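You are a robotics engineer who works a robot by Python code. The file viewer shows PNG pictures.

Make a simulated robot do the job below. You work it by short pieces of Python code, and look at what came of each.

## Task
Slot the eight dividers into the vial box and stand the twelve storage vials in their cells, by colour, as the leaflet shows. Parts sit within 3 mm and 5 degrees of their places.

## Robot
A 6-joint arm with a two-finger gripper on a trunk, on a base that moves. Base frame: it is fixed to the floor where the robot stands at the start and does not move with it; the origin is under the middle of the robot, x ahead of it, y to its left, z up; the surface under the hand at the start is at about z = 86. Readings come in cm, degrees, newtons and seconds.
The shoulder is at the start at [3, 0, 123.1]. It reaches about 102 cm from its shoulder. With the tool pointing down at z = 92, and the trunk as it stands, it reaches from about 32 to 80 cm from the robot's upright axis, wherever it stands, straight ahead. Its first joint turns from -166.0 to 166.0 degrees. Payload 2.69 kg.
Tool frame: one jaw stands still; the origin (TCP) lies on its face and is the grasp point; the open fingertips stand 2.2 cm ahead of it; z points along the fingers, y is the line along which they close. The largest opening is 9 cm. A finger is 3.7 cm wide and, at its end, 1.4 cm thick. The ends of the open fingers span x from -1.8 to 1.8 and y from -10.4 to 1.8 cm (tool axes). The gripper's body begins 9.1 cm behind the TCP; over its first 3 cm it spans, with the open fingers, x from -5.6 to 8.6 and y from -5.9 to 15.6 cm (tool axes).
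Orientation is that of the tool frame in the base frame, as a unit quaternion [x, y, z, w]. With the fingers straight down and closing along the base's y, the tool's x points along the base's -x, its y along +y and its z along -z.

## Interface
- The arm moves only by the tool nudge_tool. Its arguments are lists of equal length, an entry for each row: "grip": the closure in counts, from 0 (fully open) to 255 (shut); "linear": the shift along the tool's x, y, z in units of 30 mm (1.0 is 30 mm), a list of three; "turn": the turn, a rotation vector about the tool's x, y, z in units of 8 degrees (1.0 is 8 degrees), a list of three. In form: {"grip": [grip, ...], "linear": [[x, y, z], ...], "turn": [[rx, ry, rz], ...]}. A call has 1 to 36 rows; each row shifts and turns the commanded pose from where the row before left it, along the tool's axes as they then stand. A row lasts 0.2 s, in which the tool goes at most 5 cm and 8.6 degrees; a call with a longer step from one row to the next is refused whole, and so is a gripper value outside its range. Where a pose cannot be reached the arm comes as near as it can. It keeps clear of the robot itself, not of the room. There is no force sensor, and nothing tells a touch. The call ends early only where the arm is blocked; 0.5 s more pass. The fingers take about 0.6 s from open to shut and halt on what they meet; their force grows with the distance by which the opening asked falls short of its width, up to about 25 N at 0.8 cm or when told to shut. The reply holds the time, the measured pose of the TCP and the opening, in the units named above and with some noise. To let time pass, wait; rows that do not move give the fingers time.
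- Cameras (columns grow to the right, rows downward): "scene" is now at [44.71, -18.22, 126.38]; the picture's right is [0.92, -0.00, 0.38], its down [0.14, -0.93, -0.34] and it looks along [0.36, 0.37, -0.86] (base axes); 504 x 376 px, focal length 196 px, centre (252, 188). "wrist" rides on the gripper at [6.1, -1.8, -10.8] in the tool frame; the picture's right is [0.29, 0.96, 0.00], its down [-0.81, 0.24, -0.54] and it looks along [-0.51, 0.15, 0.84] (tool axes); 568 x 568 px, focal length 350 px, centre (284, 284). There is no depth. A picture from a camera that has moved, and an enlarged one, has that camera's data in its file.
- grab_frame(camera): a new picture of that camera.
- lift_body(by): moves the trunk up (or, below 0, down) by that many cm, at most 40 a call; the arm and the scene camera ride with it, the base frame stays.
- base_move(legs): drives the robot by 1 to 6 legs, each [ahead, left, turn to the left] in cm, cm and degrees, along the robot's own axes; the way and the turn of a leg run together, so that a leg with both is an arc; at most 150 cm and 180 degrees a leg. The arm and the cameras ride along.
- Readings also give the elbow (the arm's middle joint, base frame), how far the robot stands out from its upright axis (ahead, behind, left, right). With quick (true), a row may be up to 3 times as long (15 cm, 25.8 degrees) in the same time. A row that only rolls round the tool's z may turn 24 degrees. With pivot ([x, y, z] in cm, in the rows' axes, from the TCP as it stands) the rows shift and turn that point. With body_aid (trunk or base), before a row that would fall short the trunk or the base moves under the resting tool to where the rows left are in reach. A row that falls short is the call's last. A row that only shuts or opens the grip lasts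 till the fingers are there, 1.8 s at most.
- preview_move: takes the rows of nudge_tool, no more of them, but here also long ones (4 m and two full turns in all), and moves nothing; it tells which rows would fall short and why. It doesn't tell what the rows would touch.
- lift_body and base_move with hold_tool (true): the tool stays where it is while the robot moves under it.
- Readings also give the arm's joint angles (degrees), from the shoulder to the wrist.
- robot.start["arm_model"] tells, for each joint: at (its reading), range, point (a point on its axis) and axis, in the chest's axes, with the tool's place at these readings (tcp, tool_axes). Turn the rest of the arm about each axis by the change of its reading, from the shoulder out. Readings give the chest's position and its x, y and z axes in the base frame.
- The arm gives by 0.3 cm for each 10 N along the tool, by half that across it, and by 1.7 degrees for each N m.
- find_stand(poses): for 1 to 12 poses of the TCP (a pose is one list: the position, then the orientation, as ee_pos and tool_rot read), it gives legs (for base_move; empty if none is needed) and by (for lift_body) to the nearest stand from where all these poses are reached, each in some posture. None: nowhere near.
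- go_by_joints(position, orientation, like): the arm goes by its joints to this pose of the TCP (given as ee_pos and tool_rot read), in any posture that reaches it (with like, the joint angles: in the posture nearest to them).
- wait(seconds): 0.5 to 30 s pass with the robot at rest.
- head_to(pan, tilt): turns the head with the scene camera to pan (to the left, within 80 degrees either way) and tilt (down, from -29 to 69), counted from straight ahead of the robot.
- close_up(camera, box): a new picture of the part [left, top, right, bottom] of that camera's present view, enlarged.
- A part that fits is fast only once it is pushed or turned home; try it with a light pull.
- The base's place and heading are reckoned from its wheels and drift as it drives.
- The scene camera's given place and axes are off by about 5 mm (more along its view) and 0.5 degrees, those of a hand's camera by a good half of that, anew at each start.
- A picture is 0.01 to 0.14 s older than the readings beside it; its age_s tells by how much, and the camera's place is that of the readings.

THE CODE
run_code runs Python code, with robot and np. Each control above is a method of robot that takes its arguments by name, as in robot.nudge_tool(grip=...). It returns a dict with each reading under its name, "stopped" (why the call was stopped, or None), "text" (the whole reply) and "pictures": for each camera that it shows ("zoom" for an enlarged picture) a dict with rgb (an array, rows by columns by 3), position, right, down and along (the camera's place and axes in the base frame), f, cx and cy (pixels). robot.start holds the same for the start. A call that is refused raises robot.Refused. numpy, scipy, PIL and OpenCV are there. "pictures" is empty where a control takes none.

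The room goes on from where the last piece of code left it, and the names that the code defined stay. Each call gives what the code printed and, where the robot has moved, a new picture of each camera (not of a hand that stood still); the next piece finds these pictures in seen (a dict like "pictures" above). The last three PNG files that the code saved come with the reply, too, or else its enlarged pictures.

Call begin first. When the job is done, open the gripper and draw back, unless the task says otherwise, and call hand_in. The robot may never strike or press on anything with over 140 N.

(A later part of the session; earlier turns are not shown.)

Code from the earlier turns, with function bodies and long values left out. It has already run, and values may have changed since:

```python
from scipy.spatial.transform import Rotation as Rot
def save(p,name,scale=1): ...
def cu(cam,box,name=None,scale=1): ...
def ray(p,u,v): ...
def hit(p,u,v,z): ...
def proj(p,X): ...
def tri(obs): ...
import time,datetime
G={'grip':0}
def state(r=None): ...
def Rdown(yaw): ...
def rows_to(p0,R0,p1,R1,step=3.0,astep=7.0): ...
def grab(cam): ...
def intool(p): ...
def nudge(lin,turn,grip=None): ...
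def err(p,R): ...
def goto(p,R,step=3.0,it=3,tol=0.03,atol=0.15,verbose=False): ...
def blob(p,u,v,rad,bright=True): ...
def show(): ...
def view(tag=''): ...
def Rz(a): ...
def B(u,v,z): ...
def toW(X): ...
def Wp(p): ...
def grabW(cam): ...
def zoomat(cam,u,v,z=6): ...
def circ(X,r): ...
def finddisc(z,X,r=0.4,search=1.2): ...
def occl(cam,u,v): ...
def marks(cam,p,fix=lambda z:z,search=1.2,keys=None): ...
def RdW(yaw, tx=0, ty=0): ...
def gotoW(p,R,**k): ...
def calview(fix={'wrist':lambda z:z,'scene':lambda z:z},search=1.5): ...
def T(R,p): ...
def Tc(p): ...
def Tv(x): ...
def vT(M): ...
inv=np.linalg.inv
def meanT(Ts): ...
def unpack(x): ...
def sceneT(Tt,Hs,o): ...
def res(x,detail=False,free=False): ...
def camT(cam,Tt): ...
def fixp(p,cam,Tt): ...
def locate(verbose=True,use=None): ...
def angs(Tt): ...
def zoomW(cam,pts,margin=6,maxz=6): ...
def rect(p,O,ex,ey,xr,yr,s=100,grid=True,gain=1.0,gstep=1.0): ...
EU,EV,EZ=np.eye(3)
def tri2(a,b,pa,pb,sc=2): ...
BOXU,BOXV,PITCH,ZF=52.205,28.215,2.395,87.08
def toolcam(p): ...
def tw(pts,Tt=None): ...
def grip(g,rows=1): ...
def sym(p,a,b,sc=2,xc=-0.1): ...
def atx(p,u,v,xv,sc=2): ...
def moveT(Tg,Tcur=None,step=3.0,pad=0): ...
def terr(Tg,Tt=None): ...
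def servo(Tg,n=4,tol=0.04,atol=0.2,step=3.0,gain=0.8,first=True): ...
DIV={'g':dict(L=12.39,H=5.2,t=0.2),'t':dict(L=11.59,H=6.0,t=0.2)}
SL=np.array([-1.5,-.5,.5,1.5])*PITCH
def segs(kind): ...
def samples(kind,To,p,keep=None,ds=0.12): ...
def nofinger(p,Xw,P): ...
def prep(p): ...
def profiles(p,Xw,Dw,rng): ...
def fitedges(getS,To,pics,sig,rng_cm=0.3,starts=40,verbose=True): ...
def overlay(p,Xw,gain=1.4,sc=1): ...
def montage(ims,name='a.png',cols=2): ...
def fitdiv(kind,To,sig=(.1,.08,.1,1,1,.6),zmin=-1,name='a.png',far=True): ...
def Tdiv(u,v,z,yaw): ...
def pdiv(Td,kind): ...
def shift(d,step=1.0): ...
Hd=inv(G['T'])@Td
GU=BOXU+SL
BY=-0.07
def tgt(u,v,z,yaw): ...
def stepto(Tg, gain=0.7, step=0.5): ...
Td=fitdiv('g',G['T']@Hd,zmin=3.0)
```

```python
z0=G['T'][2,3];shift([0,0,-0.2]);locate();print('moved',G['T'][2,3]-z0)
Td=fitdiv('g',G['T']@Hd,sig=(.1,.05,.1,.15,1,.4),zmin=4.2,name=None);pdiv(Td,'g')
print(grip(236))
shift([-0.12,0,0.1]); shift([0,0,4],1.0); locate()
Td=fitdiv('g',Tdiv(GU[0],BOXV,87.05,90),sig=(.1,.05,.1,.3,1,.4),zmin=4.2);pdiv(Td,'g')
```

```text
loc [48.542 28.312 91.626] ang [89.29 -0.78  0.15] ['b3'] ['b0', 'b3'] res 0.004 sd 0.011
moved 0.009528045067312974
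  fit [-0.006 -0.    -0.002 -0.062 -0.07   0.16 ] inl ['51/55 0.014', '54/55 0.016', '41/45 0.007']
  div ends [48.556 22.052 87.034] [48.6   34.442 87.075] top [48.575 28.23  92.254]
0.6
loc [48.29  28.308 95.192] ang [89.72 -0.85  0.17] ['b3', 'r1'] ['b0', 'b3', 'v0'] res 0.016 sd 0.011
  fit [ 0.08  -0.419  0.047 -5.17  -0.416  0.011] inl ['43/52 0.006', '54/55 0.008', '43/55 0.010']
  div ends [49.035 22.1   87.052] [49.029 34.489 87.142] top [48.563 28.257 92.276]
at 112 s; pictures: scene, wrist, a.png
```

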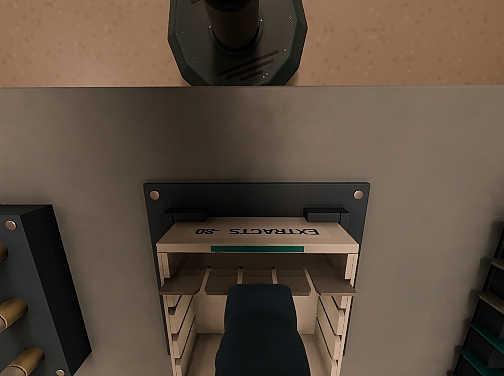

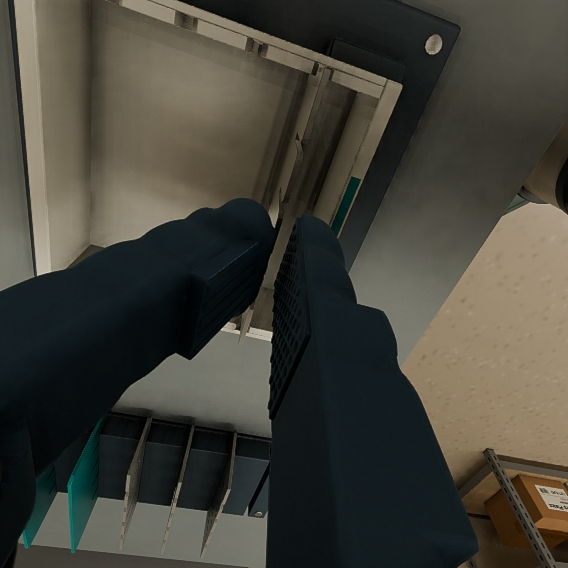

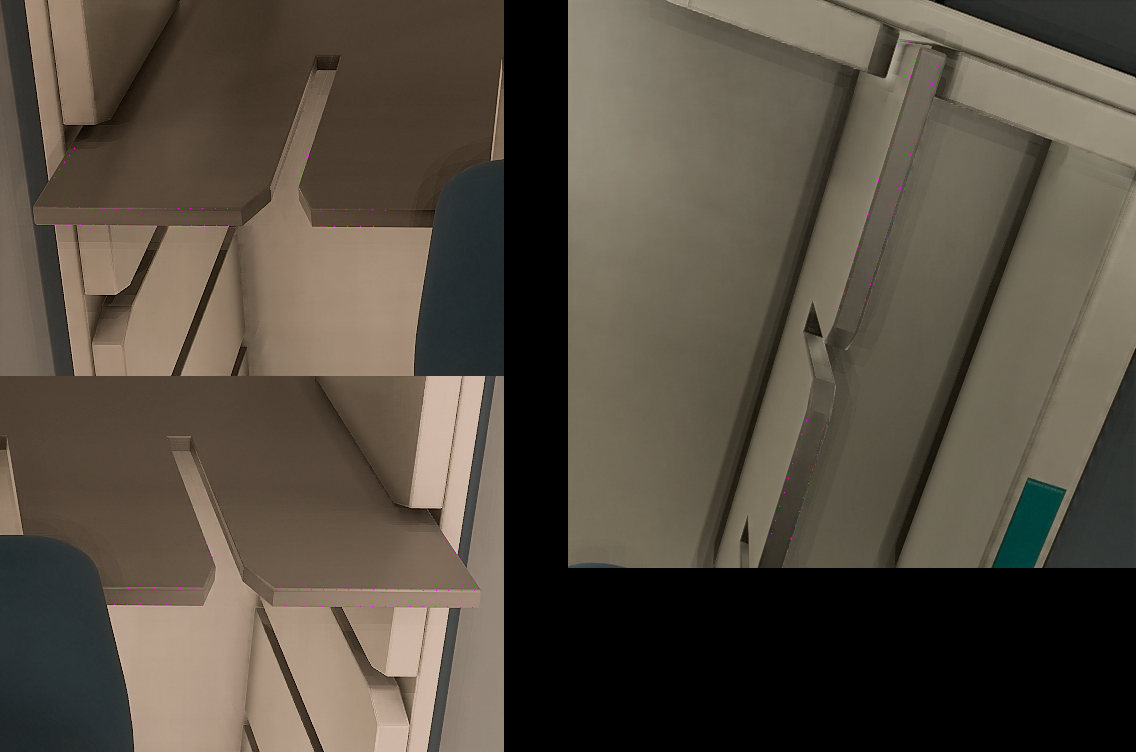

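```python
def Hgrasp(depth):
    R=Rot.from_rotvec(np.radians([-0.7,0,0.33])).as_matrix()@np.diag([-1.,1,-1])
    return T(R,[0,-0.1+ (4.57-depth)*0.012,depth])
print(Hgrasp(4.57)-Hd)
RU=42.66+3.595*np.arange(8); RV=55.18; RZ=86.74
def pick(kind,i,topz=-0.62):
    global Hd
    H=DIV[kind]['H'];Hg=Hgrasp(H+topz)
    if G['T'][2,3]<96.5: shift([0,0,96.5-G['T'][2,3]],1.5)
    if G['grip']!=233: grip(233)
    Td=Tdiv(RU[i],RV-0.004*i,RZ,89.9)
    def tg(du,dz,Td):
        top=tw([0,0,H],Td)[0]
        Tg=Tdiv(top[0]+du,top[1],top[2]-H+dz,89.9)@inv(Hg);return Tg
    if not moveT(tg(-0.2,5.2,Td),step=2.5): return
    locate(False); moveT(tg(-0.2,3.6,Td),step=1); locate()
    def look():
        Tn=fitdiv(kind,Td,sig=(.1,.1,.1,.3,.3,.3),zmin=2.2)
        rel=tw([0,0,H],inv(G['T'])@Tn)[0];print('  top in tool',rel,'world',tw([0,0,H],Tn)[0]);return Tn,rel
    Td,rel=look()
    for dz in (2.9,1.5,0):
        e,a=terr(tg(-0.2,dz,Td))
        if not moveT(T(Rot.from_rotvec(np.radians(a*.6)).as_matrix()@G['T'][:3,:3],G['T'][:3,3]+e*[.8,.8,1]),step=.7): return
        locate(False);Td,rel=look()
    for k in range(3):
        e,a=terr(tg(-0.04,0,Td))
        if abs(e[0])<0.06 and abs(e[1])<0.15 and abs(e[2])<0.15: break
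        moveT(T(Rot.from_rotvec(np.radians(a*.6)).as_matrix()@G['T'][:3,:3],G['T'][:3,3]+e*.8))
        locate(False);Td,rel=look()
    print('width',grip(255))
    if not 0.12<G['w']<0.4: print('BAD GRIP');return
    locate(False);Td,rel=look()
    Hd=inv(G['T'])@Td
    shift([0,0,2.4],0.5); shift([0,0,5.3],1.5); print('w',G['w'])
    locate()
    Td=fitdiv(kind,G['T']@Hd);Hd=inv(G['T'])@Td;print('in hand',vT(inv(Hg)@Hd))
    return True
t=time.time();print(pick('g',1),time.time()-t)
```

```text
[[-0.    -0.012 -0.005 -0.046]
 [-0.012  0.    -0.025 -0.   ]
 [ 0.005 -0.025 -0.     0.001]
 [ 0.     0.     0.     0.   ]]
loc [46.089 55.087 94.941] ang [90.06  0.89  0.23] ['r0'] ['b0', 'b1', 'r0', 'r1'] res 0.006 sd 0.009
  fit [ 0.008  0.011  0.021 -0.043 -0.156  0.126] inl ['78/78 0.013', '78/91 0.008', '68/69 0.009']
  top in tool [-0.094 -0.106  2.982] world [46.24  55.17  91.961]
  fit [-0.001  0.001 -0.    -0.002  0.031  0.014] inl ['76/78 0.014', '70/83 0.010', '64/69 0.009']
  top in tool [-0.059 -0.315  2.269] world [46.24  55.172 91.961]
  fit [-0.005 -0.017  0.014 -0.37   0.014 -0.002] inl ['74/78 0.015', '77/82 0.010', '68/69 0.009']
  top in tool [-0.021 -0.24   0.911] world [46.223 55.168 91.975]
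  fit [ 0.006 -0.004 -0.015  0.006  0.011  0.102] inl ['79/80 0.016', '82/82 0.012', '61/69 0.008']
  top in tool [-0.021 -0.502 -0.525] world [46.228 55.175 91.96 ]
  fit [ 0.001  0.002 -0.004  0.113 -0.011 -0.023] inl ['73/80 0.014', '66/82 0.008', '65/65 0.010']
  top in tool [ 0.017 -0.298 -0.554] world [46.236 55.175 91.956]
  fit [-0.003 -0.002  0.002 -0.073 -0.005  0.089] inl ['69/81 0.016', '76/82 0.009', '56/60 0.010']
  top in tool [ 0.028 -0.159 -0.644] world [46.232 55.171 91.958]
width 0.24
  fit [ 0.017 -0.003 -0.001 -0.95   0.002  0.622] inl ['74/80 0.015', '82/84 0.011', '57/59 0.009']
  top in tool [-0.018 -0.027 -0.611] world [46.149 55.187 91.956]
w 0.24
loc [46.223 55.288 98.914] ang [90.48  0.58  0.05] ['r0'] ['b0', 'b1', 'r0', 'r1'] res 0.017 sd 0.013
  fit [ 0.002 -0.013  0.003 -0.192 -0.057  0.054] inl ['121/130 0.012', '118/134 0.007', '100/102 0.005']
in hand [ 0.037 -0.004 -0.005 -1.603 -0.242  0.573]
True 62.29533934593201
at 124 s; pictures: scene, wrist, a.png
```

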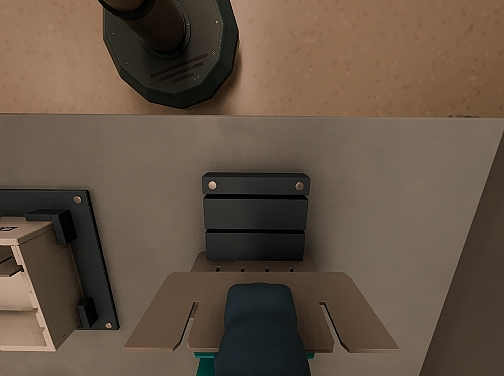

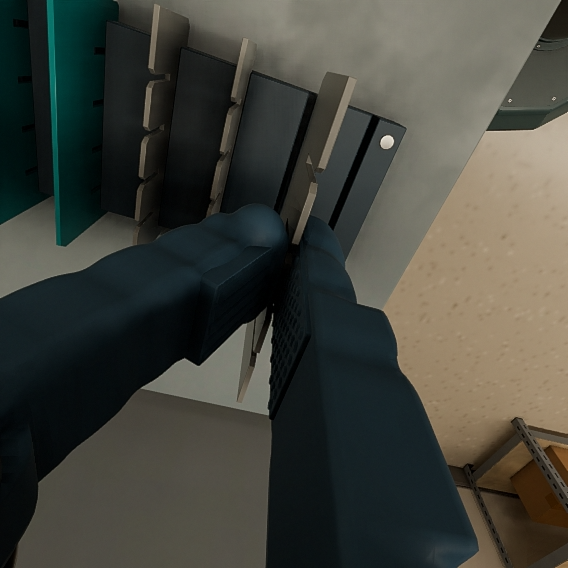

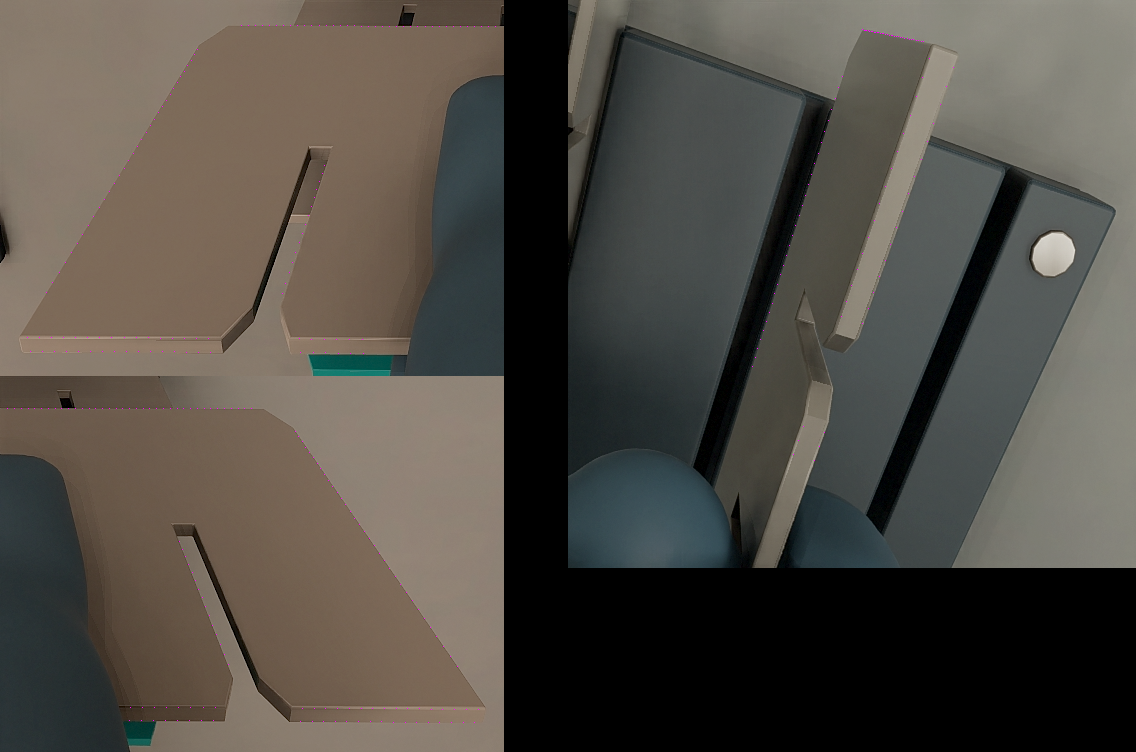

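```python
def Hgrasp(depth):
    R=Rot.from_rotvec(np.radians([0.7,0,-0.28])).as_matrix()@np.diag([-1.,1,-1])
    return T(R,[0,-0.1+ (4.57-depth)*0.012,depth])
print(vT(inv(Hgrasp(4.57))@Hd))
def enter_g(i):
    global Hd
    if not moveT(tgt(GU[i],BOXV,94.5,90+BY),step=2.5): return
    locate()
    servo(tgt(GU[i],BOXV,92.5,90+BY),n=0,step=1.0)
    servo(tgt(GU[i],BOXV,91.6,90+BY),n=3,step=.7,tol=0.06,atol=0.3)
    Td=fitdiv('g',G['T']@Hd,sig=(.1,.05,.1,.3,1,.4),zmin=1.0 if i else -1);pdiv(Td,'g')
    e,a=terr(Tdiv(GU[i],BOXV,91.6,90+BY),Td)
    if np.abs(e[:2]).max()>0.15: print('not lined up',e);return
    for z in (90.9,90.1):
        ok,e=stepto(tgt(GU[i],BOXV,z,90+BY))
        if not ok or e[2]<-0.3: print('blocked');return
    Td=fitdiv('g',G['T']@Hd,sig=(.1,.05,.1,.3,1,.4),zmin=2.6);pdiv(Td,'g')
    return abs(tw([0,0,5.2],Td)[0,2]-95.3)<0.25
def seat_g(i):
    for z in (89.0,87.9,87.3,87.0):
        ok,e=stepto(tgt(GU[i],BOXV,z,90+BY))
        if not ok or e[2]<-0.3: print('blocked');return
    shift([0,0,-0.12]);locate()
    Td=fitdiv('g',G['T']@Hd,sig=(.1,.05,.1,.05,1,.4),zmin=4.2,name=None);pdiv(Td,'g')
    if tw([0,0,5.2],Td)[0,2]>92.4: print('not seated');return
    print(grip(236))
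    shift([-0.1,0,0.15]); shift([0,0,4],1.0); locate()
    Td=fitdiv('g',Tdiv(GU[i],BOXV,87.05,90),sig=(.1,.05,.1,.02,1,.4),zmin=4.2);pdiv(Td,'g')
    return True
print(enter_g(1))
```

```text
[ 0.037 -0.004 -0.015 -0.204 -0.241 -0.04 ]
loc [50.854 27.989 99.038] ang [89.64 -0.9   0.39] ['b3'] ['b0', 'b3', 'v0', 'v1'] res 0.015 sd 0.014
  servo 0 [-0.045 -0.035 -0.025] [ 0.1  -0.    0.03] 5
  servo 0 [-0.065 -0.113 -0.064] [-0.16  0.01 -0.04] 5
  servo 1 [-0.004  0.025 -0.071] [ 0.04 -0.03  0.04] 5
  fit [-0.011  0.018 -0.003  0.172  0.098  0.067] inl ['78/89 0.007', '81/93 0.009', '58/68 0.014']
  div ends [50.987 21.98  91.684] [50.996 34.37  91.653] top [51.009 28.188 96.868]
  at z 90.91 err [-0.005  0.003 -0.013] [ 0.05 -0.07  0.04] w 0.24 n 5
  at z 90.04 err [0.076 0.049 0.056] [-0.03  0.1   0.02] w 0.24 n 4
  fit [-0.003 -0.    -0.002  0.081 -0.002  0.096] inl ['75/76 0.012', '65/80 0.009', '51/55 0.006']
  div ends [50.933 21.968 90.038] [50.931 34.358 90.045] top [50.93  28.16  95.242]
True
at 132 s; pictures: scene, wrist, a.png
```

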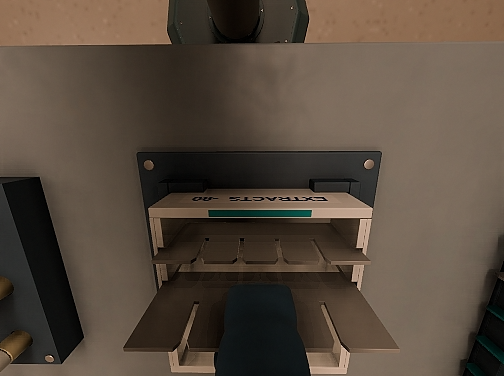

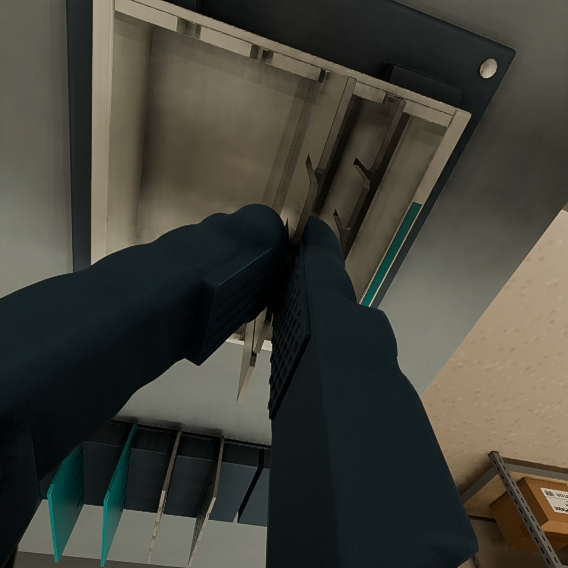

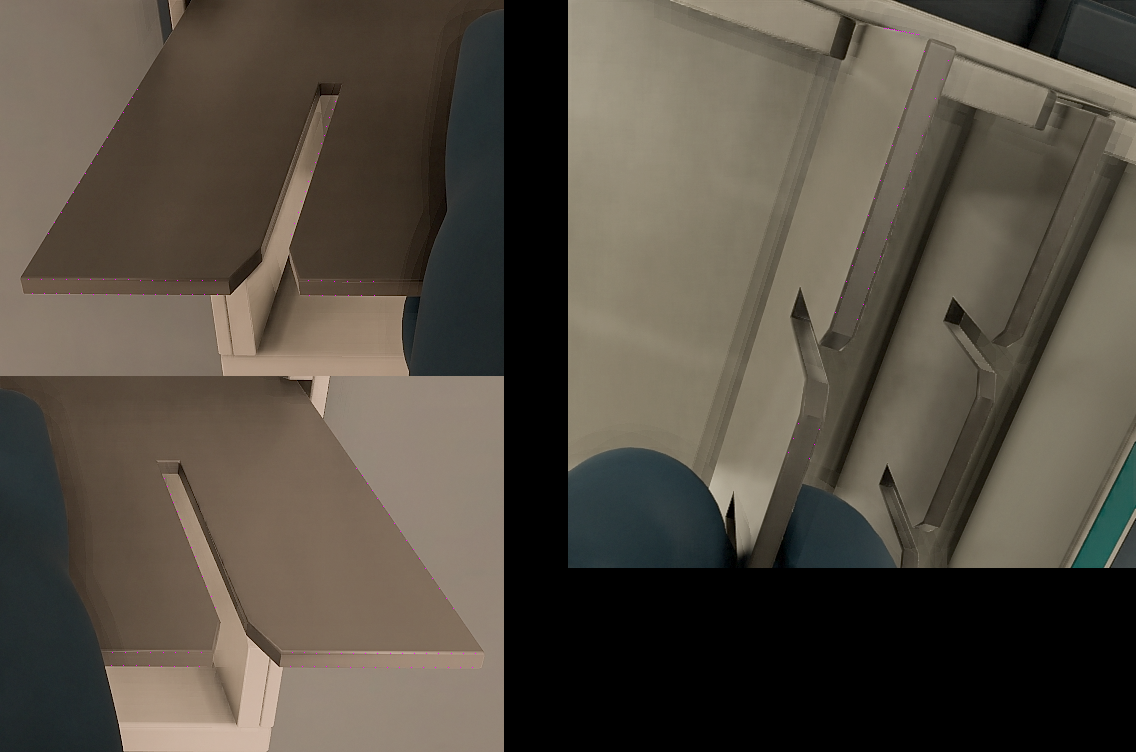

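```python
print(seat_g(1))
```

```text
at z 88.98 err [0.079 0.087 0.02 ] [0.02 0.03 0.01] w 0.24 n 3
  at z 87.90 err [-0.011  0.021  0.   ] [ 0.03 -0.06  0.04] w 0.24 n 3
  at z 87.47 err [ 0.013 -0.091 -0.169] [ 0.04 -0.04  0.04] w 0.24 n 3
  at z 87.07 err [-0.072 -0.014 -0.068] [-0.05 -0.02 -0.03] w 0.24 n 3
loc [51.055 28.203 91.634] ang [89.72 -0.95  0.18] ['b3'] ['b0', 'b3'] res 0.006 sd 0.013
  fit [ 0.002 -0.005 -0.003 -0.005 -0.119  0.195] inl ['48/53 0.010', '57/57 0.014', '39/43 0.007']
  div ends [51.106 22.031 87.026] [51.071 34.421 87.064] top [51.092 28.21  92.245]
0.69
loc [50.957 28.222 95.453] ang [89.75 -1.    0.15] ['b3'] ['b0', 'b3', 'v1'] res 0.003 sd 0.011
  fit [ 0.061 -0.008  0.018 -0.    -0.335  0.242] inl ['46/51 0.012', '55/57 0.013', '48/53 0.009']
  div ends [51.042 22.081 87.032] [50.989 34.471 87.104] top [51.015 28.246 92.268]
True
at 137 s; pictures: scene, wrist, a.png
```

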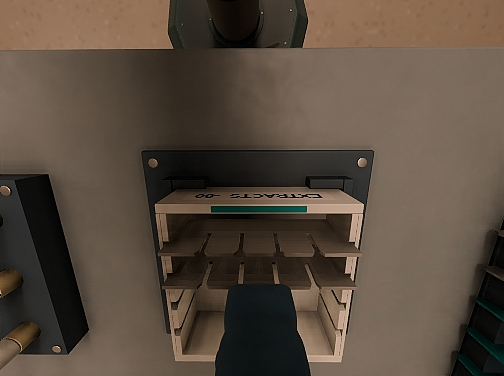

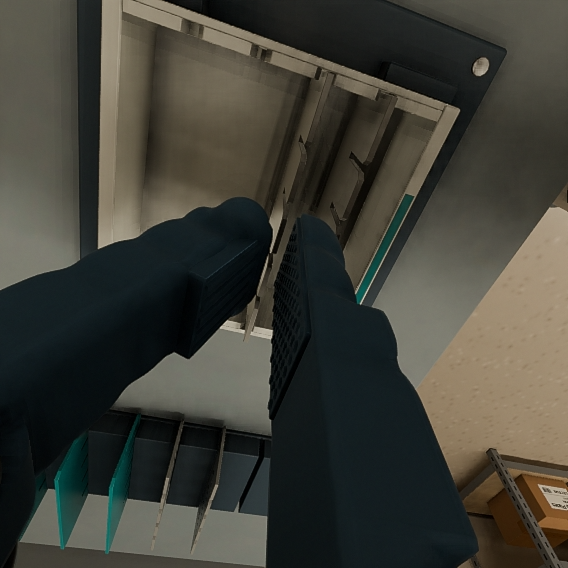

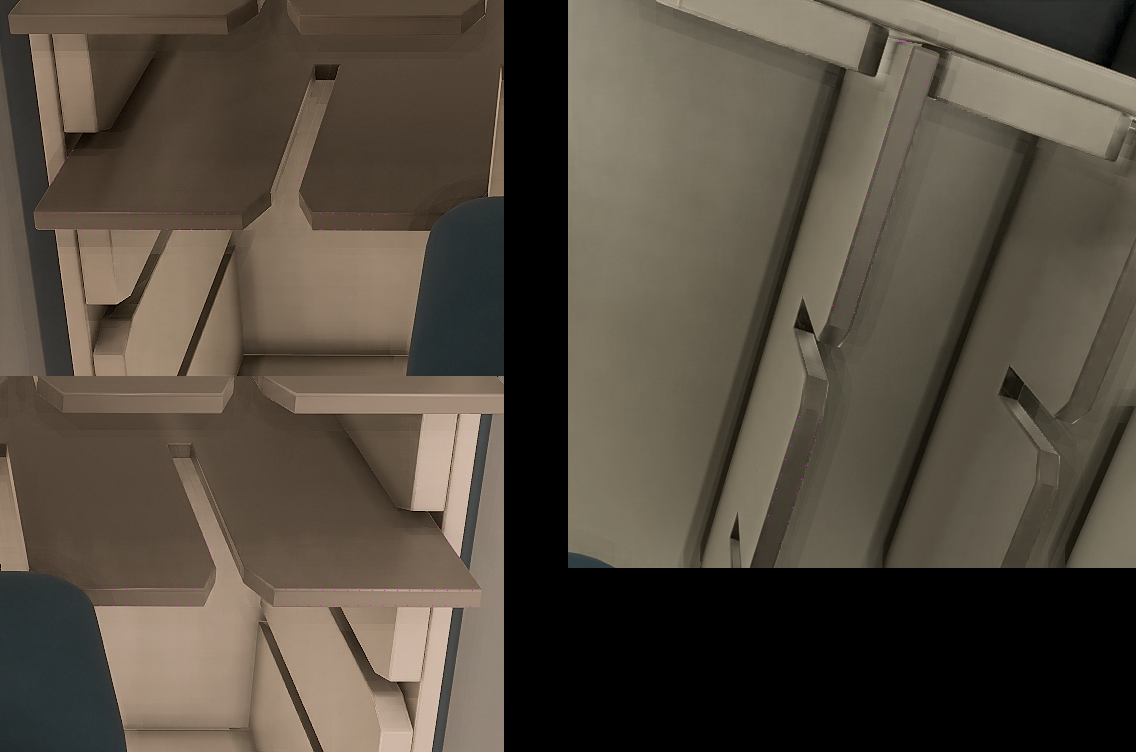

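```python
ok=pick('g',2)
if ok: print(enter_g(2))
```

```text
loc [49.6   55.238 94.98 ] ang [89.7  -0.65  0.12] ['r0', 'r1'] ['b0', 'b1', 'r0', 'r1'] res 0.011 sd 0.007
  fit [ 0.009  0.011  0.019 -0.016 -0.172  0.114] inl ['80/80 0.012', '73/85 0.008', '70/71 0.009']
  top in tool [ 0.065 -0.272  3.019] world [49.838 55.165 91.959]
  fit [-0.003 -0.007  0.007 -0.111  0.049  0.033] inl ['72/78 0.015', '78/83 0.011', '69/69 0.009']
  top in tool [-0.024 -0.254  2.376] world [49.834 55.166 91.965]
  fit [ 0.001  0.001 -0.    -0.011 -0.02  -0.003] inl ['79/80 0.015', '69/80 0.011', '66/71 0.009']
  top in tool [ 0.097 -0.268  0.929] world [49.832 55.165 91.965]
  fit [-0.002 -0.    -0.004  0.021  0.12   0.019] inl ['73/78 0.015', '77/85 0.011', '62/62 0.012']
  top in tool [-0.147 -0.23  -0.585] world [49.835 55.174 91.961]
  fit [-0.001 -0.01  -0.027 -0.16  -0.027 -0.072] inl ['81/81 0.015', '71/83 0.014', '59/59 0.011']
  top in tool [ 0.018 -0.1   -0.638] world [49.83  55.171 91.935]
width 0.24
  fit [ 0.009  0.064  0.018  0.102 -0.073 -0.058] inl ['70/81 0.015', '82/83 0.010', '59/61 0.010']
  top in tool [ 0.028 -0.032 -0.616] world [49.776 55.173 91.952]
w 0.24
loc [49.627 55.295 98.928] ang [89.4  -0.78  0.03] ['r0', 'r1'] ['b0', 'b1', 'r0', 'r1'] res 0.013 sd 0.010
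  fit [-0.005  0.013  0.013  0.056  0.07  -0.203] inl ['119/131 0.009', '116/133 0.005', '103/104 0.003']
in hand [-0.019  0.002  0.009 -0.127 -0.085  0.027]
loc [53.538 28.043 98.964] ang [89.88 -0.89  0.2 ] ['b3'] ['b0', 'b3', 'v0', 'v1'] res 0.019 sd 0.012
  servo 0 [-0.004 -0.044 -0.03 ] [-0.48 -0.17  0.28] 5
  servo 0 [-0.019 -0.133 -0.015] [ 0.03  0.35 -0.31] 4
  servo 1 [ 0.044 -0.081 -0.038] [-0.06  0.14 -0.03] 4
  servo 2 [-0.053  0.073 -0.061] [-0.02 -0.26  0.24] 5
  servo 3 [-0.02   0.069 -0.01 ] [-0.02 -0.23  0.22] 5
  fit [-0.004  0.027 -0.007  0.395  0.016  0.024] inl ['85/90 0.006', '76/92 0.008', '58/70 0.014']
  div ends [53.347 21.949 91.603] [53.405 34.339 91.603] top [53.433 28.143 96.803]
  at z 90.89 err [0.089 0.069 0.01 ] [ 0.04  0.34 -0.32] w 0.24 n 4
  at z 90.03 err [-0.038 -0.038  0.073] [ 0.    0.21 -0.29] w 0.24 n 4
  fit [-0.004  0.001 -0.005  0.082 -0.022  0.085] inl ['74/77 0.011', '76/79 0.010', '50/57 0.005']
  div ends [53.473 22.054 90.02 ] [53.407 34.444 90.025] top [53.429 28.247 95.222]
True
at 157 s; pictures: scene, wrist, a.png
```

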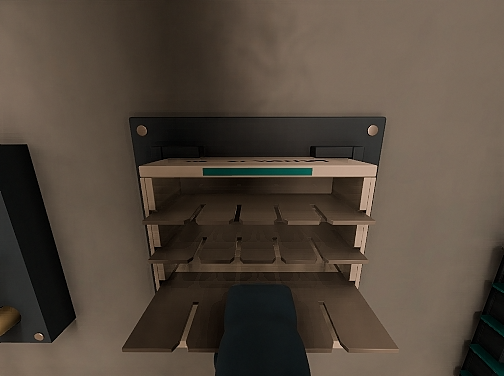

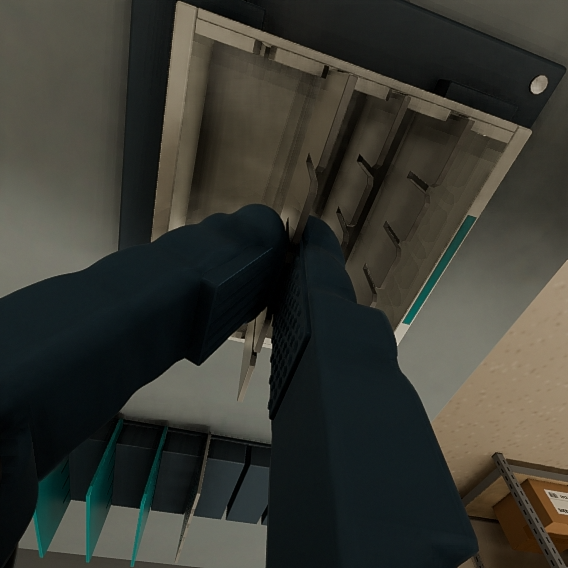

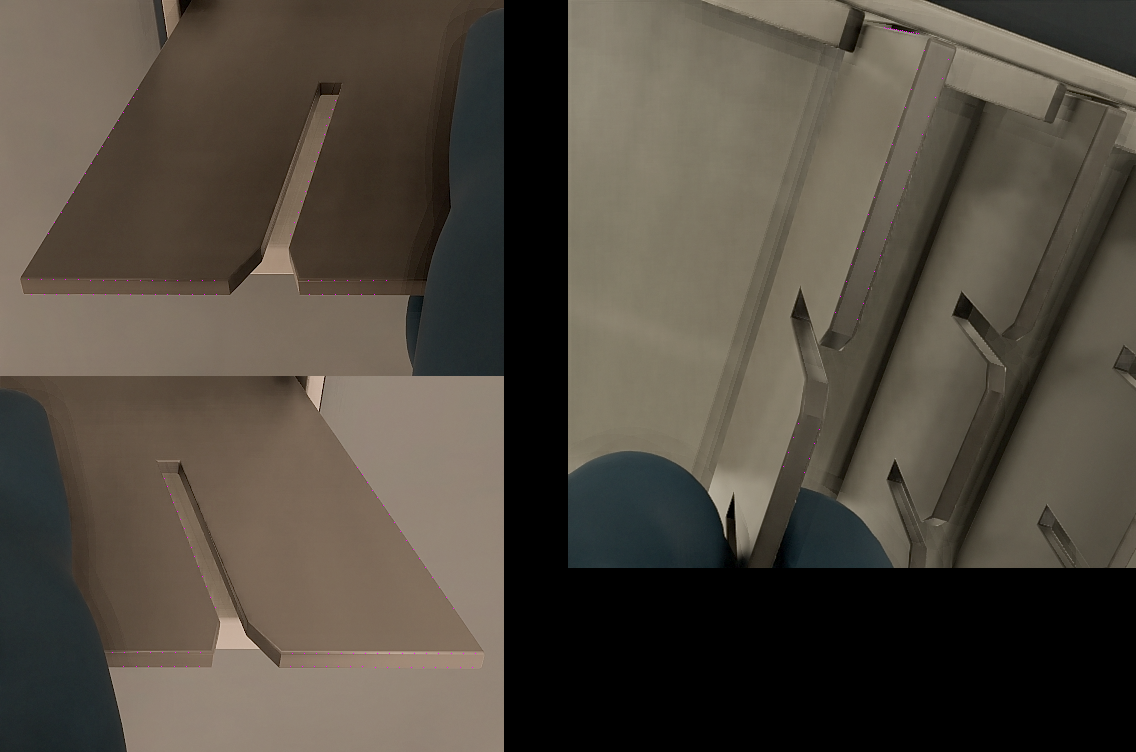

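```python
ok=seat_g(2)
if ok: ok=pick('g',3)
if ok: print(enter_g(3))
```

```text
at z 89.10 err [ 0.059  0.049 -0.097] [0.01 0.07 0.22] w 0.24 n 4
  at z 87.85 err [-0.074 -0.014  0.048] [0.01 0.11 0.16] w 0.24 n 3
  at z 87.26 err [0.016 0.04  0.037] [-0.05 -0.23  0.17] w 0.24 n 2
  at z 87.06 err [ 0.026 -0.042 -0.055] [ 0.07 -0.21 -0.17] w 0.24 n 2
loc [53.39  28.273 91.625] ang [89.68 -0.97  0.02] [] ['b0', 'b3'] res 0.000 sd 0.020
  fit [-0.006 -0.002 -0.005 -0.005 -0.046  0.176] inl ['49/55 0.012', '56/56 0.013', '39/45 0.009']
  div ends [53.431 22.051 87.036] [53.395 34.441 87.061] top [53.426 28.236 92.248]
0.58
loc [53.141 28.339 95.629] ang [89.7  -1.04  0.26] ['b3'] ['b0', 'b3', 'v1'] res 0.002 sd 0.011
  fit [ 0.041 -0.007  0.018 -0.    -0.273  0.184] inl ['45/53 0.014', '50/55 0.015', '45/55 0.013']
  div ends [53.429 22.061 87.039] [53.39  34.451 87.098] top [53.41  28.231 92.268]
loc [53.217 55.036 94.956] ang [89.67 -0.56  0.21] ['r0', 'r1'] ['b0', 'b1', 'r0', 'r1'] res 0.014 sd 0.009
  fit [ 0.006  0.006  0.008 -0.139 -0.125  0.124] inl ['77/77 0.011', '85/90 0.011', '67/67 0.010']
  top in tool [-0.138 -0.238  3.005] world [53.426 55.162 91.948]
  fit [-0.002  0.019 -0.013  0.291  0.13  -0.108] inl ['78/78 0.008', '76/84 0.011', '68/69 0.008']
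  top in tool [-0.094 -0.214  2.307] world [53.434 55.172 91.935]
  fit [-0.001 -0.007  0.025 -0.031 -0.097  0.095] inl ['78/79 0.013', '66/81 0.012', '65/71 0.010']
  top in tool [ 0.046 -0.406  0.89 ] world [53.439 55.162 91.96 ]
  fit [ 0.001 -0.006 -0.03  -0.082  0.148  0.021] inl ['80/80 0.016', '72/84 0.011', '57/59 0.010']
  top in tool [-0.026 -0.126 -0.76 ] world [53.437 55.176 91.93 ]
width 0.26
  fit [-0.     0.063  0.089 -0.058 -0.121 -0.095] inl ['78/80 0.016', '79/84 0.012', '56/59 0.009']
  top in tool [-0.021 -0.025 -0.791] world [53.369 55.165 92.019]
w 0.26
loc [53.258 55.204 98.91 ] ang [89.69 -0.75 -0.22] ['r0', 'r1'] ['b0', 'b1', 'r0', 'r1'] res 0.018 sd 0.011
  fit [-0.001  0.005  0.007  0.044 -0.013 -0.01 ] inl ['119/130 0.011', '118/134 0.006', '99/102 0.003']
in hand [ 0.023  0.     0.178 -0.105 -0.045 -0.036]
loc [55.766 28.275 98.98 ] ang [89.72 -0.92  0.12] ['b3'] ['b0', 'b3', 'v0', 'v1'] res 0.004 sd 0.011
  servo 0 [-0.129  0.027  0.021] [ 0.03 -0.12 -0.01] 5
  servo 0 [ 0.068 -0.021 -0.11 ] [ 0.04 -0.14 -0.02] 4
  servo 1 [ 0.088  0.017 -0.031] [ 0.06  0.06 -0.01] 4
  servo 2 [ 0.06   0.052 -0.024] [ 0.01  0.31 -0.  ] 4
  servo 3 [-0.057  0.095  0.132] [ 0.03  0.28 -0.  ] 3
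  fit [-0.009  0.025 -0.009  0.398  0.076  0.059] inl ['83/89 0.006', '93/93 0.010', '50/68 0.010']
  div ends [55.85  21.914 91.47 ] [55.852 34.304 91.448] top [55.862 28.118 96.659]
  at z 90.95 err [-0.103 -0.035 -0.046] [-0.   -0.34 -0.01] w 0.26 n 3
  at z 90.06 err [ 0.04  -0.043  0.038] [ 0.   -0.29 -0.01] w 0.26 n 3
  fit [-0.004 -0.002 -0.005  0.03  -0.036  0.13 ] inl ['65/76 0.011', '76/80 0.009', '51/55 0.005']
  div ends [55.768 22.059 90.053] [55.752 34.449 90.06 ] top [55.789 28.251 95.257]
True
at 184 s; pictures: scene, wrist, a.png
```

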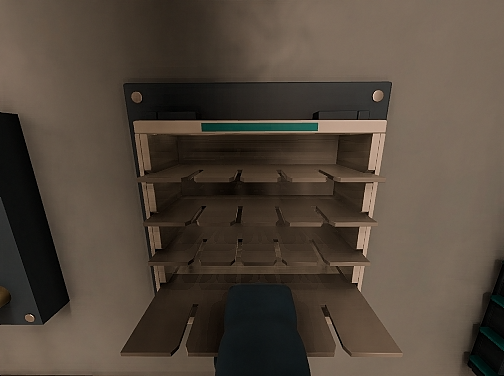

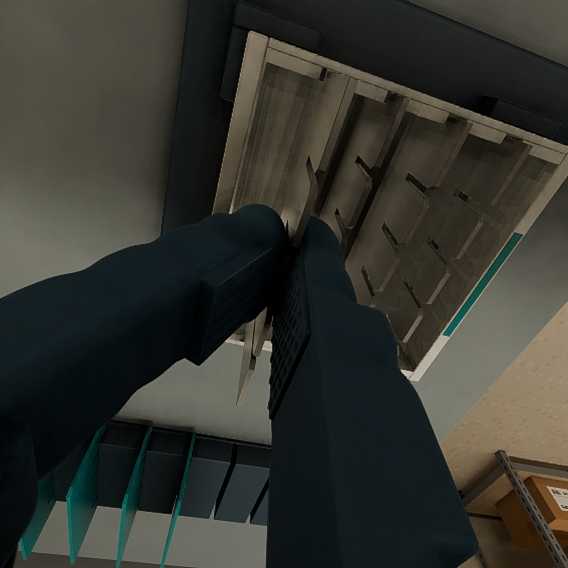

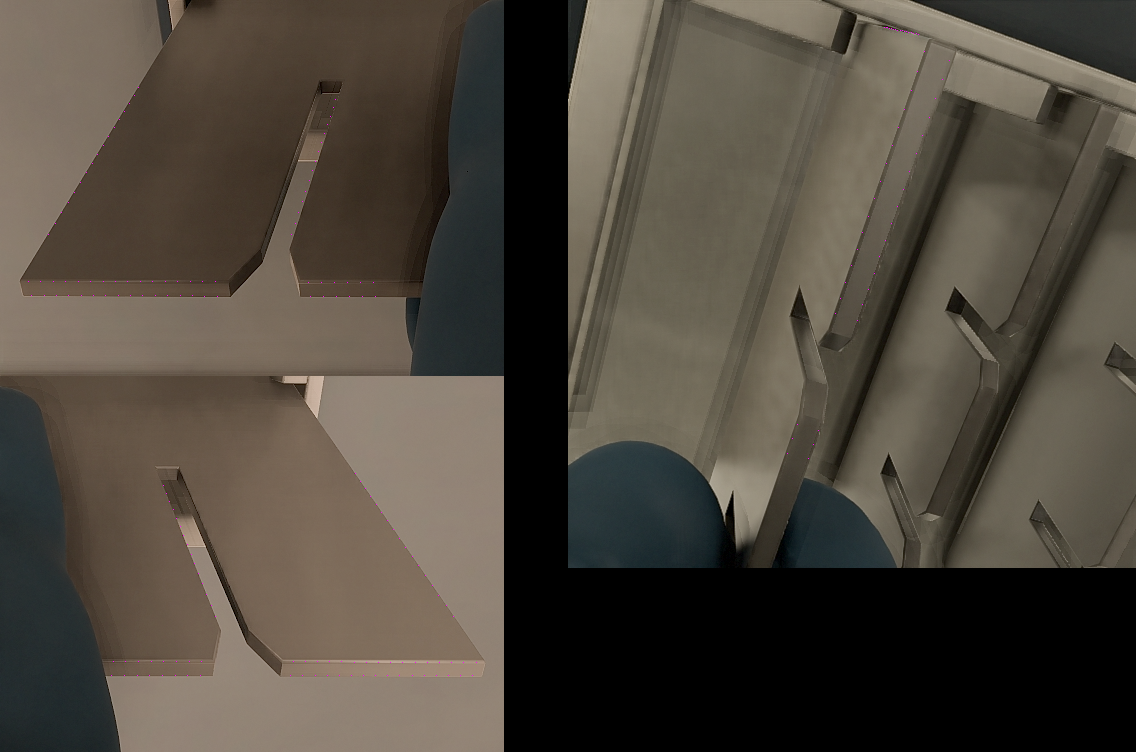

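```python
for z in (89.0,88.3,87.9):
    ok,e=stepto(tgt(GU[3],BOXV,z,90+BY))
    if not ok or e[2]<-0.3: print('blocked');break
print(grip(239,3))
locate()
Td=fitdiv('g',Tdiv(GU[3],BOXV,87.05,90),sig=(.1,.05,.1,.02,1,.4),zmin=4.2);pdiv(Td,'g')
```

```text
at z 88.96 err [ 0.074 -0.106  0.044] [ 0.02  0.17 -0.02] w 0.26 n 3
  at z 88.42 err [ 0.08   0.007 -0.123] [-0.02  0.07  0.02] w 0.26 n 3
  at z 87.94 err [-0.053  0.026 -0.036] [0.03 0.12 0.02] w 0.26 n 2
0.47
loc [55.828 28.131 92.22 ] ang [89.66 -0.85  0.02] [] ['b0', 'b3'] res 0.000 sd 0.023
  fit [-0.017 -0.076  0.038 -0.001 -0.313  0.425] inl ['50/53 0.009', '57/57 0.013', '34/46 0.008']
  div ends [55.92  22.003 87.054] [55.828 34.393 87.121] top [55.874 28.17  92.288]
at 188 s; pictures: scene, wrist, a.png
```

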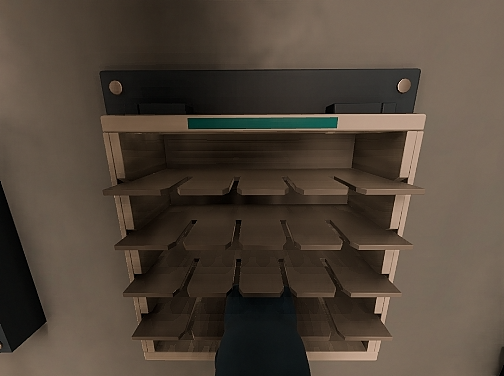

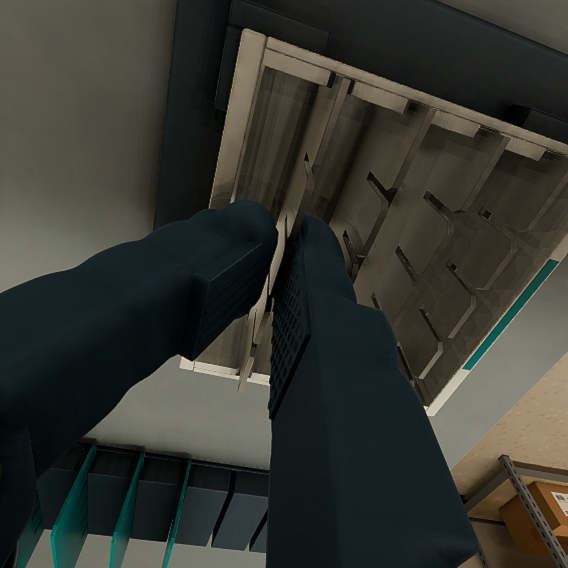

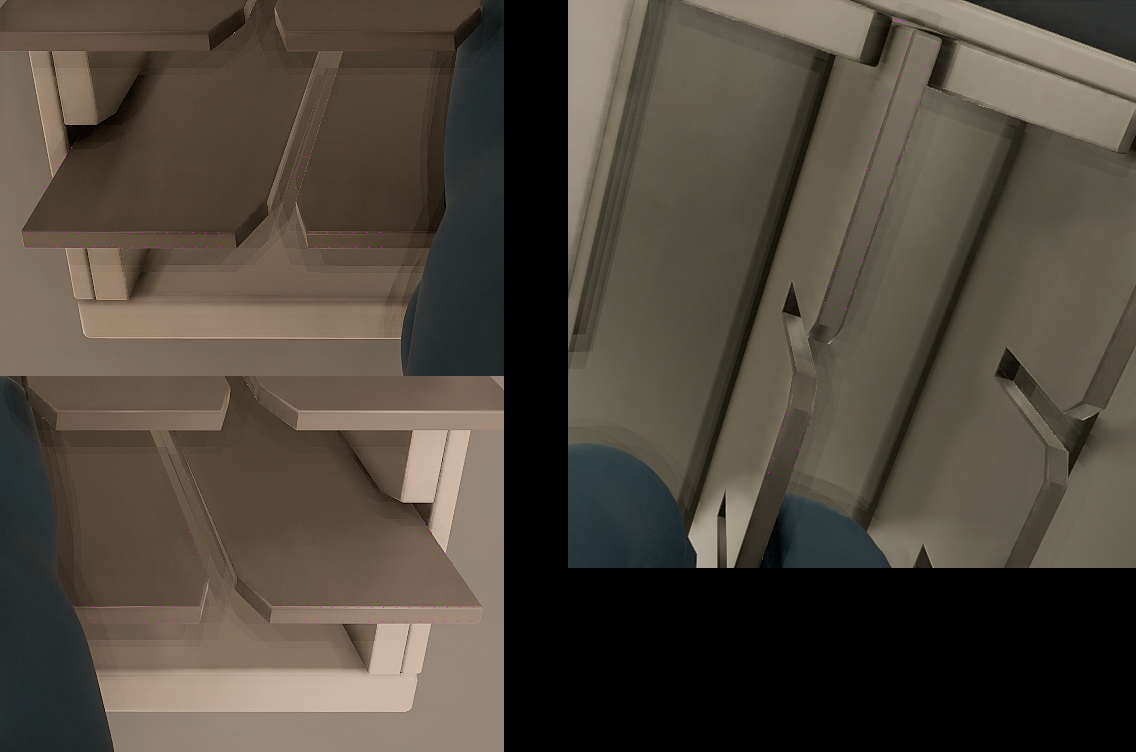

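```python
shift([-0.1,0,0.1]); shift([0,0,5],1.0)
moveT(T(RdW(0),[52.2,22,99.5]),step=2.5); locate()
ZG=92.26
zs=zoomW('scene',[[47.5,21.5,ZG],[57,21.5,ZG],[47.5,35,ZG],[57,35,ZG]],3)
zs1=zoomW('scene',[[47.5,28,ZG],[57,28,ZG],[47.5,35,ZG],[57,35,ZG]],3)
zs2=zoomW('scene',[[47.5,28,ZG],[57,28,ZG],[47.5,21.5,ZG],[57,21.5,ZG]],3)
save(np.vstack([rect(zs1,[0,0,ZG],EU,EV,(47.5,57),(28,35),90,gain=1.4),rect(zs2,[0,0,ZG],EU,EV,(47.5,57),(21.5,28),90,gain=1.4)]),'a.png')
print(BOXV+SL)
```

```text
loc [52.094 22.012 99.55 ] ang [-0.21 -0.24 -0.12] ['b0', 'v1'] ['b0', 'b1', 'v0', 'v1'] res 0.021 sd 0.011
[24.622 27.017 29.413 31.808]
at 193 s; pictures: scene, wrist, a.png
```

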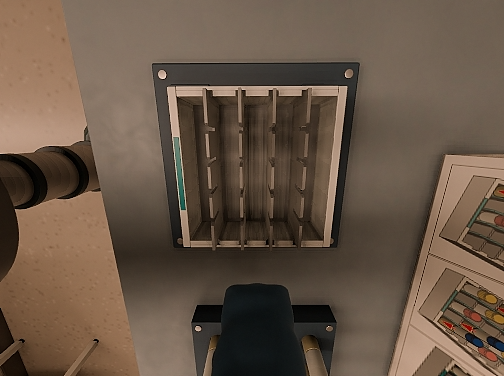

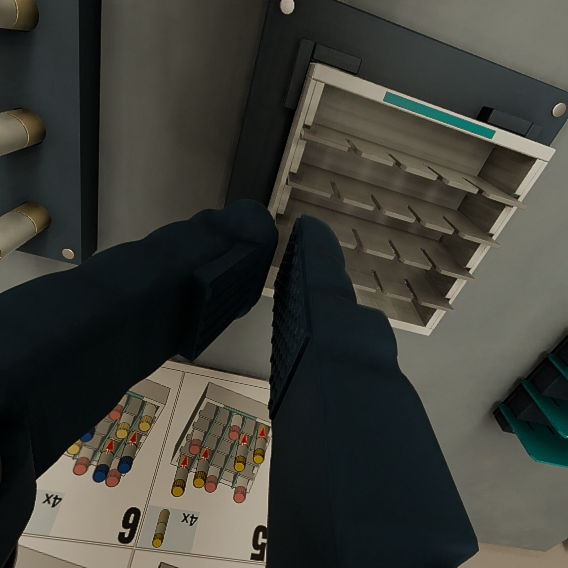

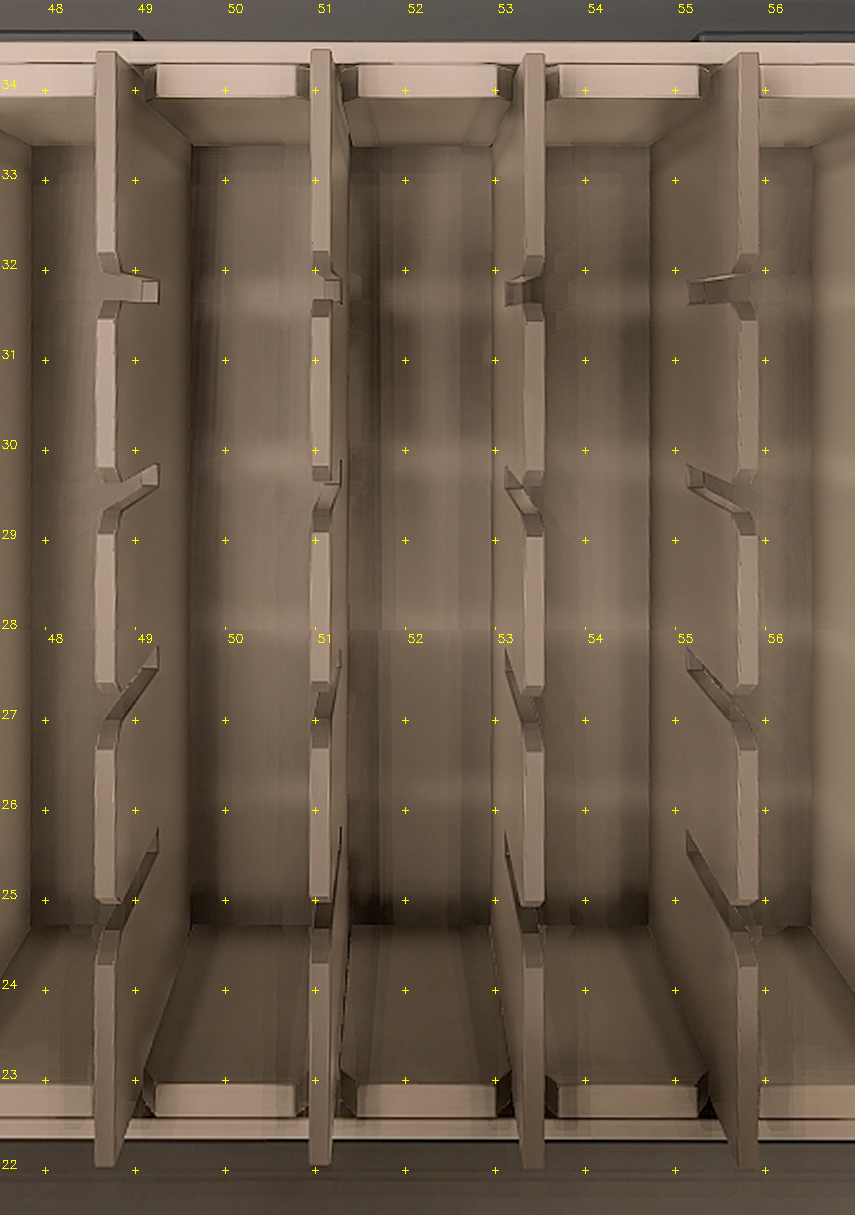

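```python
moveT(T(RdW(89.7),[54,36,100]),step=2.5); locate()
print(pick('t',4,topz=-0.35))
```

```text
loc [53.991 36.068 99.936] ang [89.88  0.17  0.23] ['b0', 'b1'] ['b0', 'b1', 'b3', 'r0', 'v1'] res 0.004 sd 0.007
loc [56.898 55.267 96.068] ang [89.67 -0.8   0.06] ['r1'] ['b0', 'b1', 'r0', 'r1'] res 0.020 sd 0.014
  fit [ 0.014  0.029 -0.006 -0.003  0.038 -0.031] inl ['61/78 0.010', '80/81 0.009', '83/83 0.011']
  top in tool [ 0.08  -0.16   3.332] world [57.011 55.182 92.734]
  fit [-0.011 -0.011  0.019  0.003 -0.163  0.23 ] inl ['76/76 0.013', '77/81 0.010', '81/81 0.012']
  top in tool [-0.016 -0.191  2.44 ] world [57.022 55.155 92.752]
  fit [ 0.003  0.005 -0.009 -0.2    0.029  0.09 ] inl ['72/75 0.017', '81/81 0.010', '80/81 0.010']
  top in tool [-0.072 -0.248  1.146] world [56.996 55.16  92.743]
  fit [-0.001 -0.005  0.027  0.142 -0.121 -0.009] inl ['53/77 0.010', '60/82 0.006', '75/76 0.009']
  top in tool [-0.06  -0.217 -0.358] world [57.016 55.147 92.77 ]
  fit [ 0.025  0.031  0.022 -0.11  -0.003 -0.012] inl ['58/77 0.006', '83/83 0.003', '71/71 0.011']
  top in tool [-0.084 -0.114 -0.47 ] world [56.974 55.172 92.793]
width 0.24
  fit [-0.041 -0.026  0.008 -0.524  0.197 -0.576] inl ['55/78 0.007', '83/83 0.003', '70/71 0.010']
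  top in tool [-0.062 -0.006 -0.509] world [56.945 55.151 92.8  ]
w 0.24
loc [ 56.958  55.2   100.101] ang [89.15 -0.36  0.07] ['r0', 'r1'] ['b0', 'b1', 'r0', 'r1'] res 0.014 sd 0.013
  fit [ 0.     0.004 -0.002  0.007  0.041 -0.171] inl ['135/136 0.010', '136/137 0.004', '102/102 0.005']
in hand [ 0.074  0.002  0.157 -0.315 -0.07  -0.048]
True
at 207 s; pictures: scene, wrist, a.png
```

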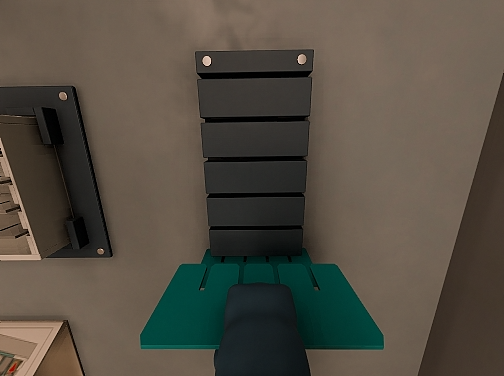

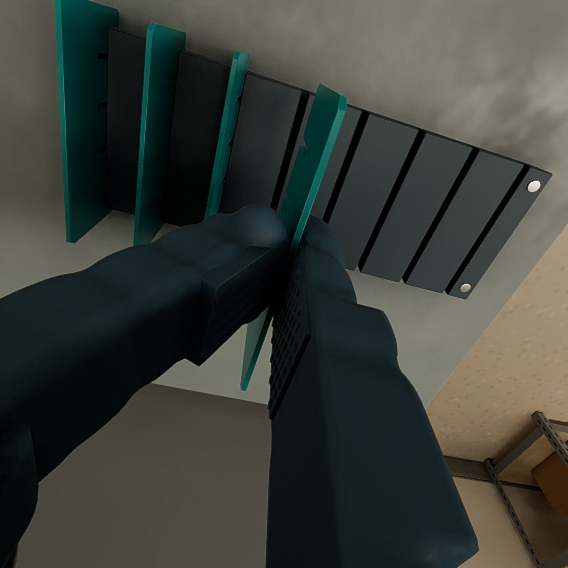

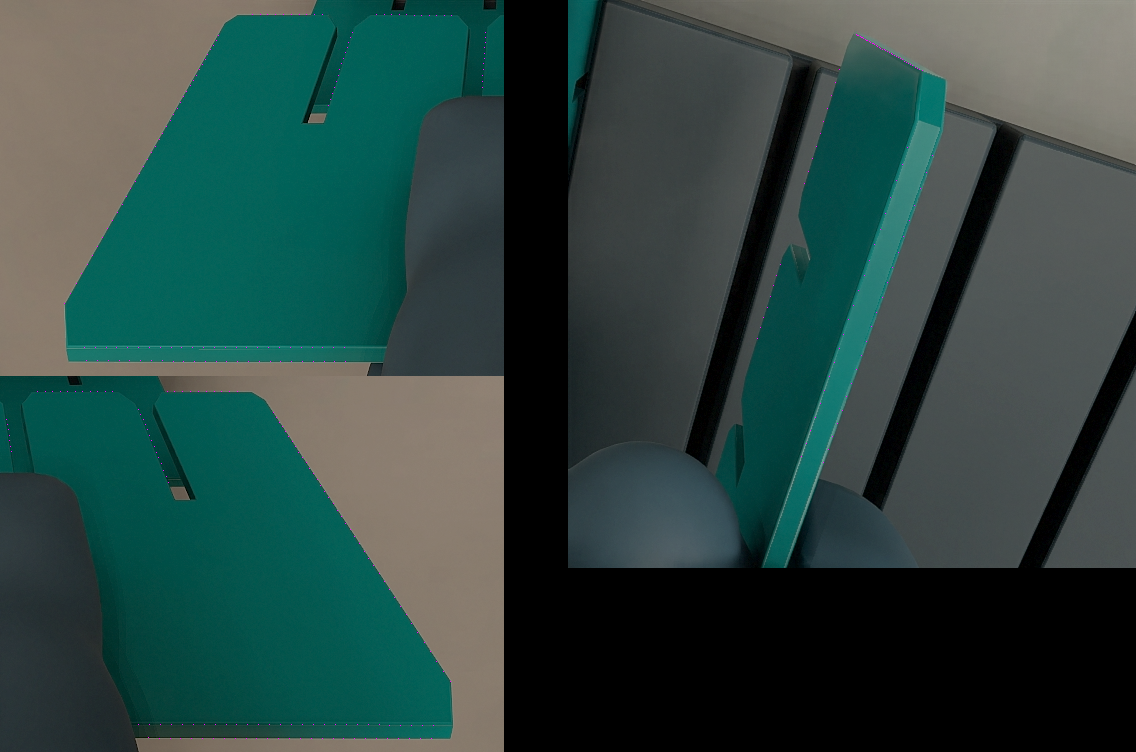

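```python
TV=28.23+SL[::-1]; TU=52.23
def line_t(i):
    global Hd
    if not moveT(tgt(54,41,95.0,45),step=2.5): return
    if not moveT(tgt(TU,TV[i],94.6,BY),step=2.5): return
    locate()
    Td=fitdiv('t',G['T']@Hd,sig=(.1,.05,.1,.3,1,.4),name=None);print('slip',vT(inv(Hd)@inv(G['T'])@Td))
    servo(tgt(TU,TV[i],93.5,BY),n=0,step=1.0)
    servo(tgt(TU,TV[i],92.7,BY),n=3,step=.7,tol=0.06,atol=0.3)
    Td=fitdiv('t',G['T']@Hd,sig=(.1,.05,.1,.3,1,.4));pdiv(Td,'t')
    e,a=terr(Tdiv(TU,TV[i],92.7,BY),Td)
    if np.abs(e[:2]).max()>0.15: print('not lined up',e);return
    return True
print(line_t(0))
```

```text
loc [52.268 31.78  99.87 ] ang [-0.06 -0.94  0.31] ['b0'] ['b0', 'b1'] res 0.003 sd 0.022
  fit [-0.005  0.013  0.01  -0.088 -0.114  0.24 ] inl ['112/137 0.012', '136/136 0.007', '67/102 0.016']
slip [-0.005  0.013  0.01  -0.088 -0.114  0.24 ]
  servo 0 [-0.012 -0.011  0.064] [-0.44  0.14  0.29] 3
  servo 0 [-0.06  -0.03  -0.196] [ 0.03  0.16 -0.31] 3
  servo 1 [ 0.045 -0.032  0.014] [ 0.04 -0.41 -0.29] 3
  servo 2 [-0.069  0.032  0.113] [ 0.01 -0.47  0.  ] 3
  servo 3 [0.001 0.102 0.005] [-0.01  0.46  0.26] 3
  fit [ 0.002  0.01   0.009 -0.063 -0.087  0.136] inl ['119/137 0.012', '134/136 0.007', '57/102 0.016']
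  div ends [46.48  31.75  92.649] [58.07  31.711 92.76 ] top [52.218 31.737 98.704]
True
at 214 s; pictures: scene, wrist, a.png
```

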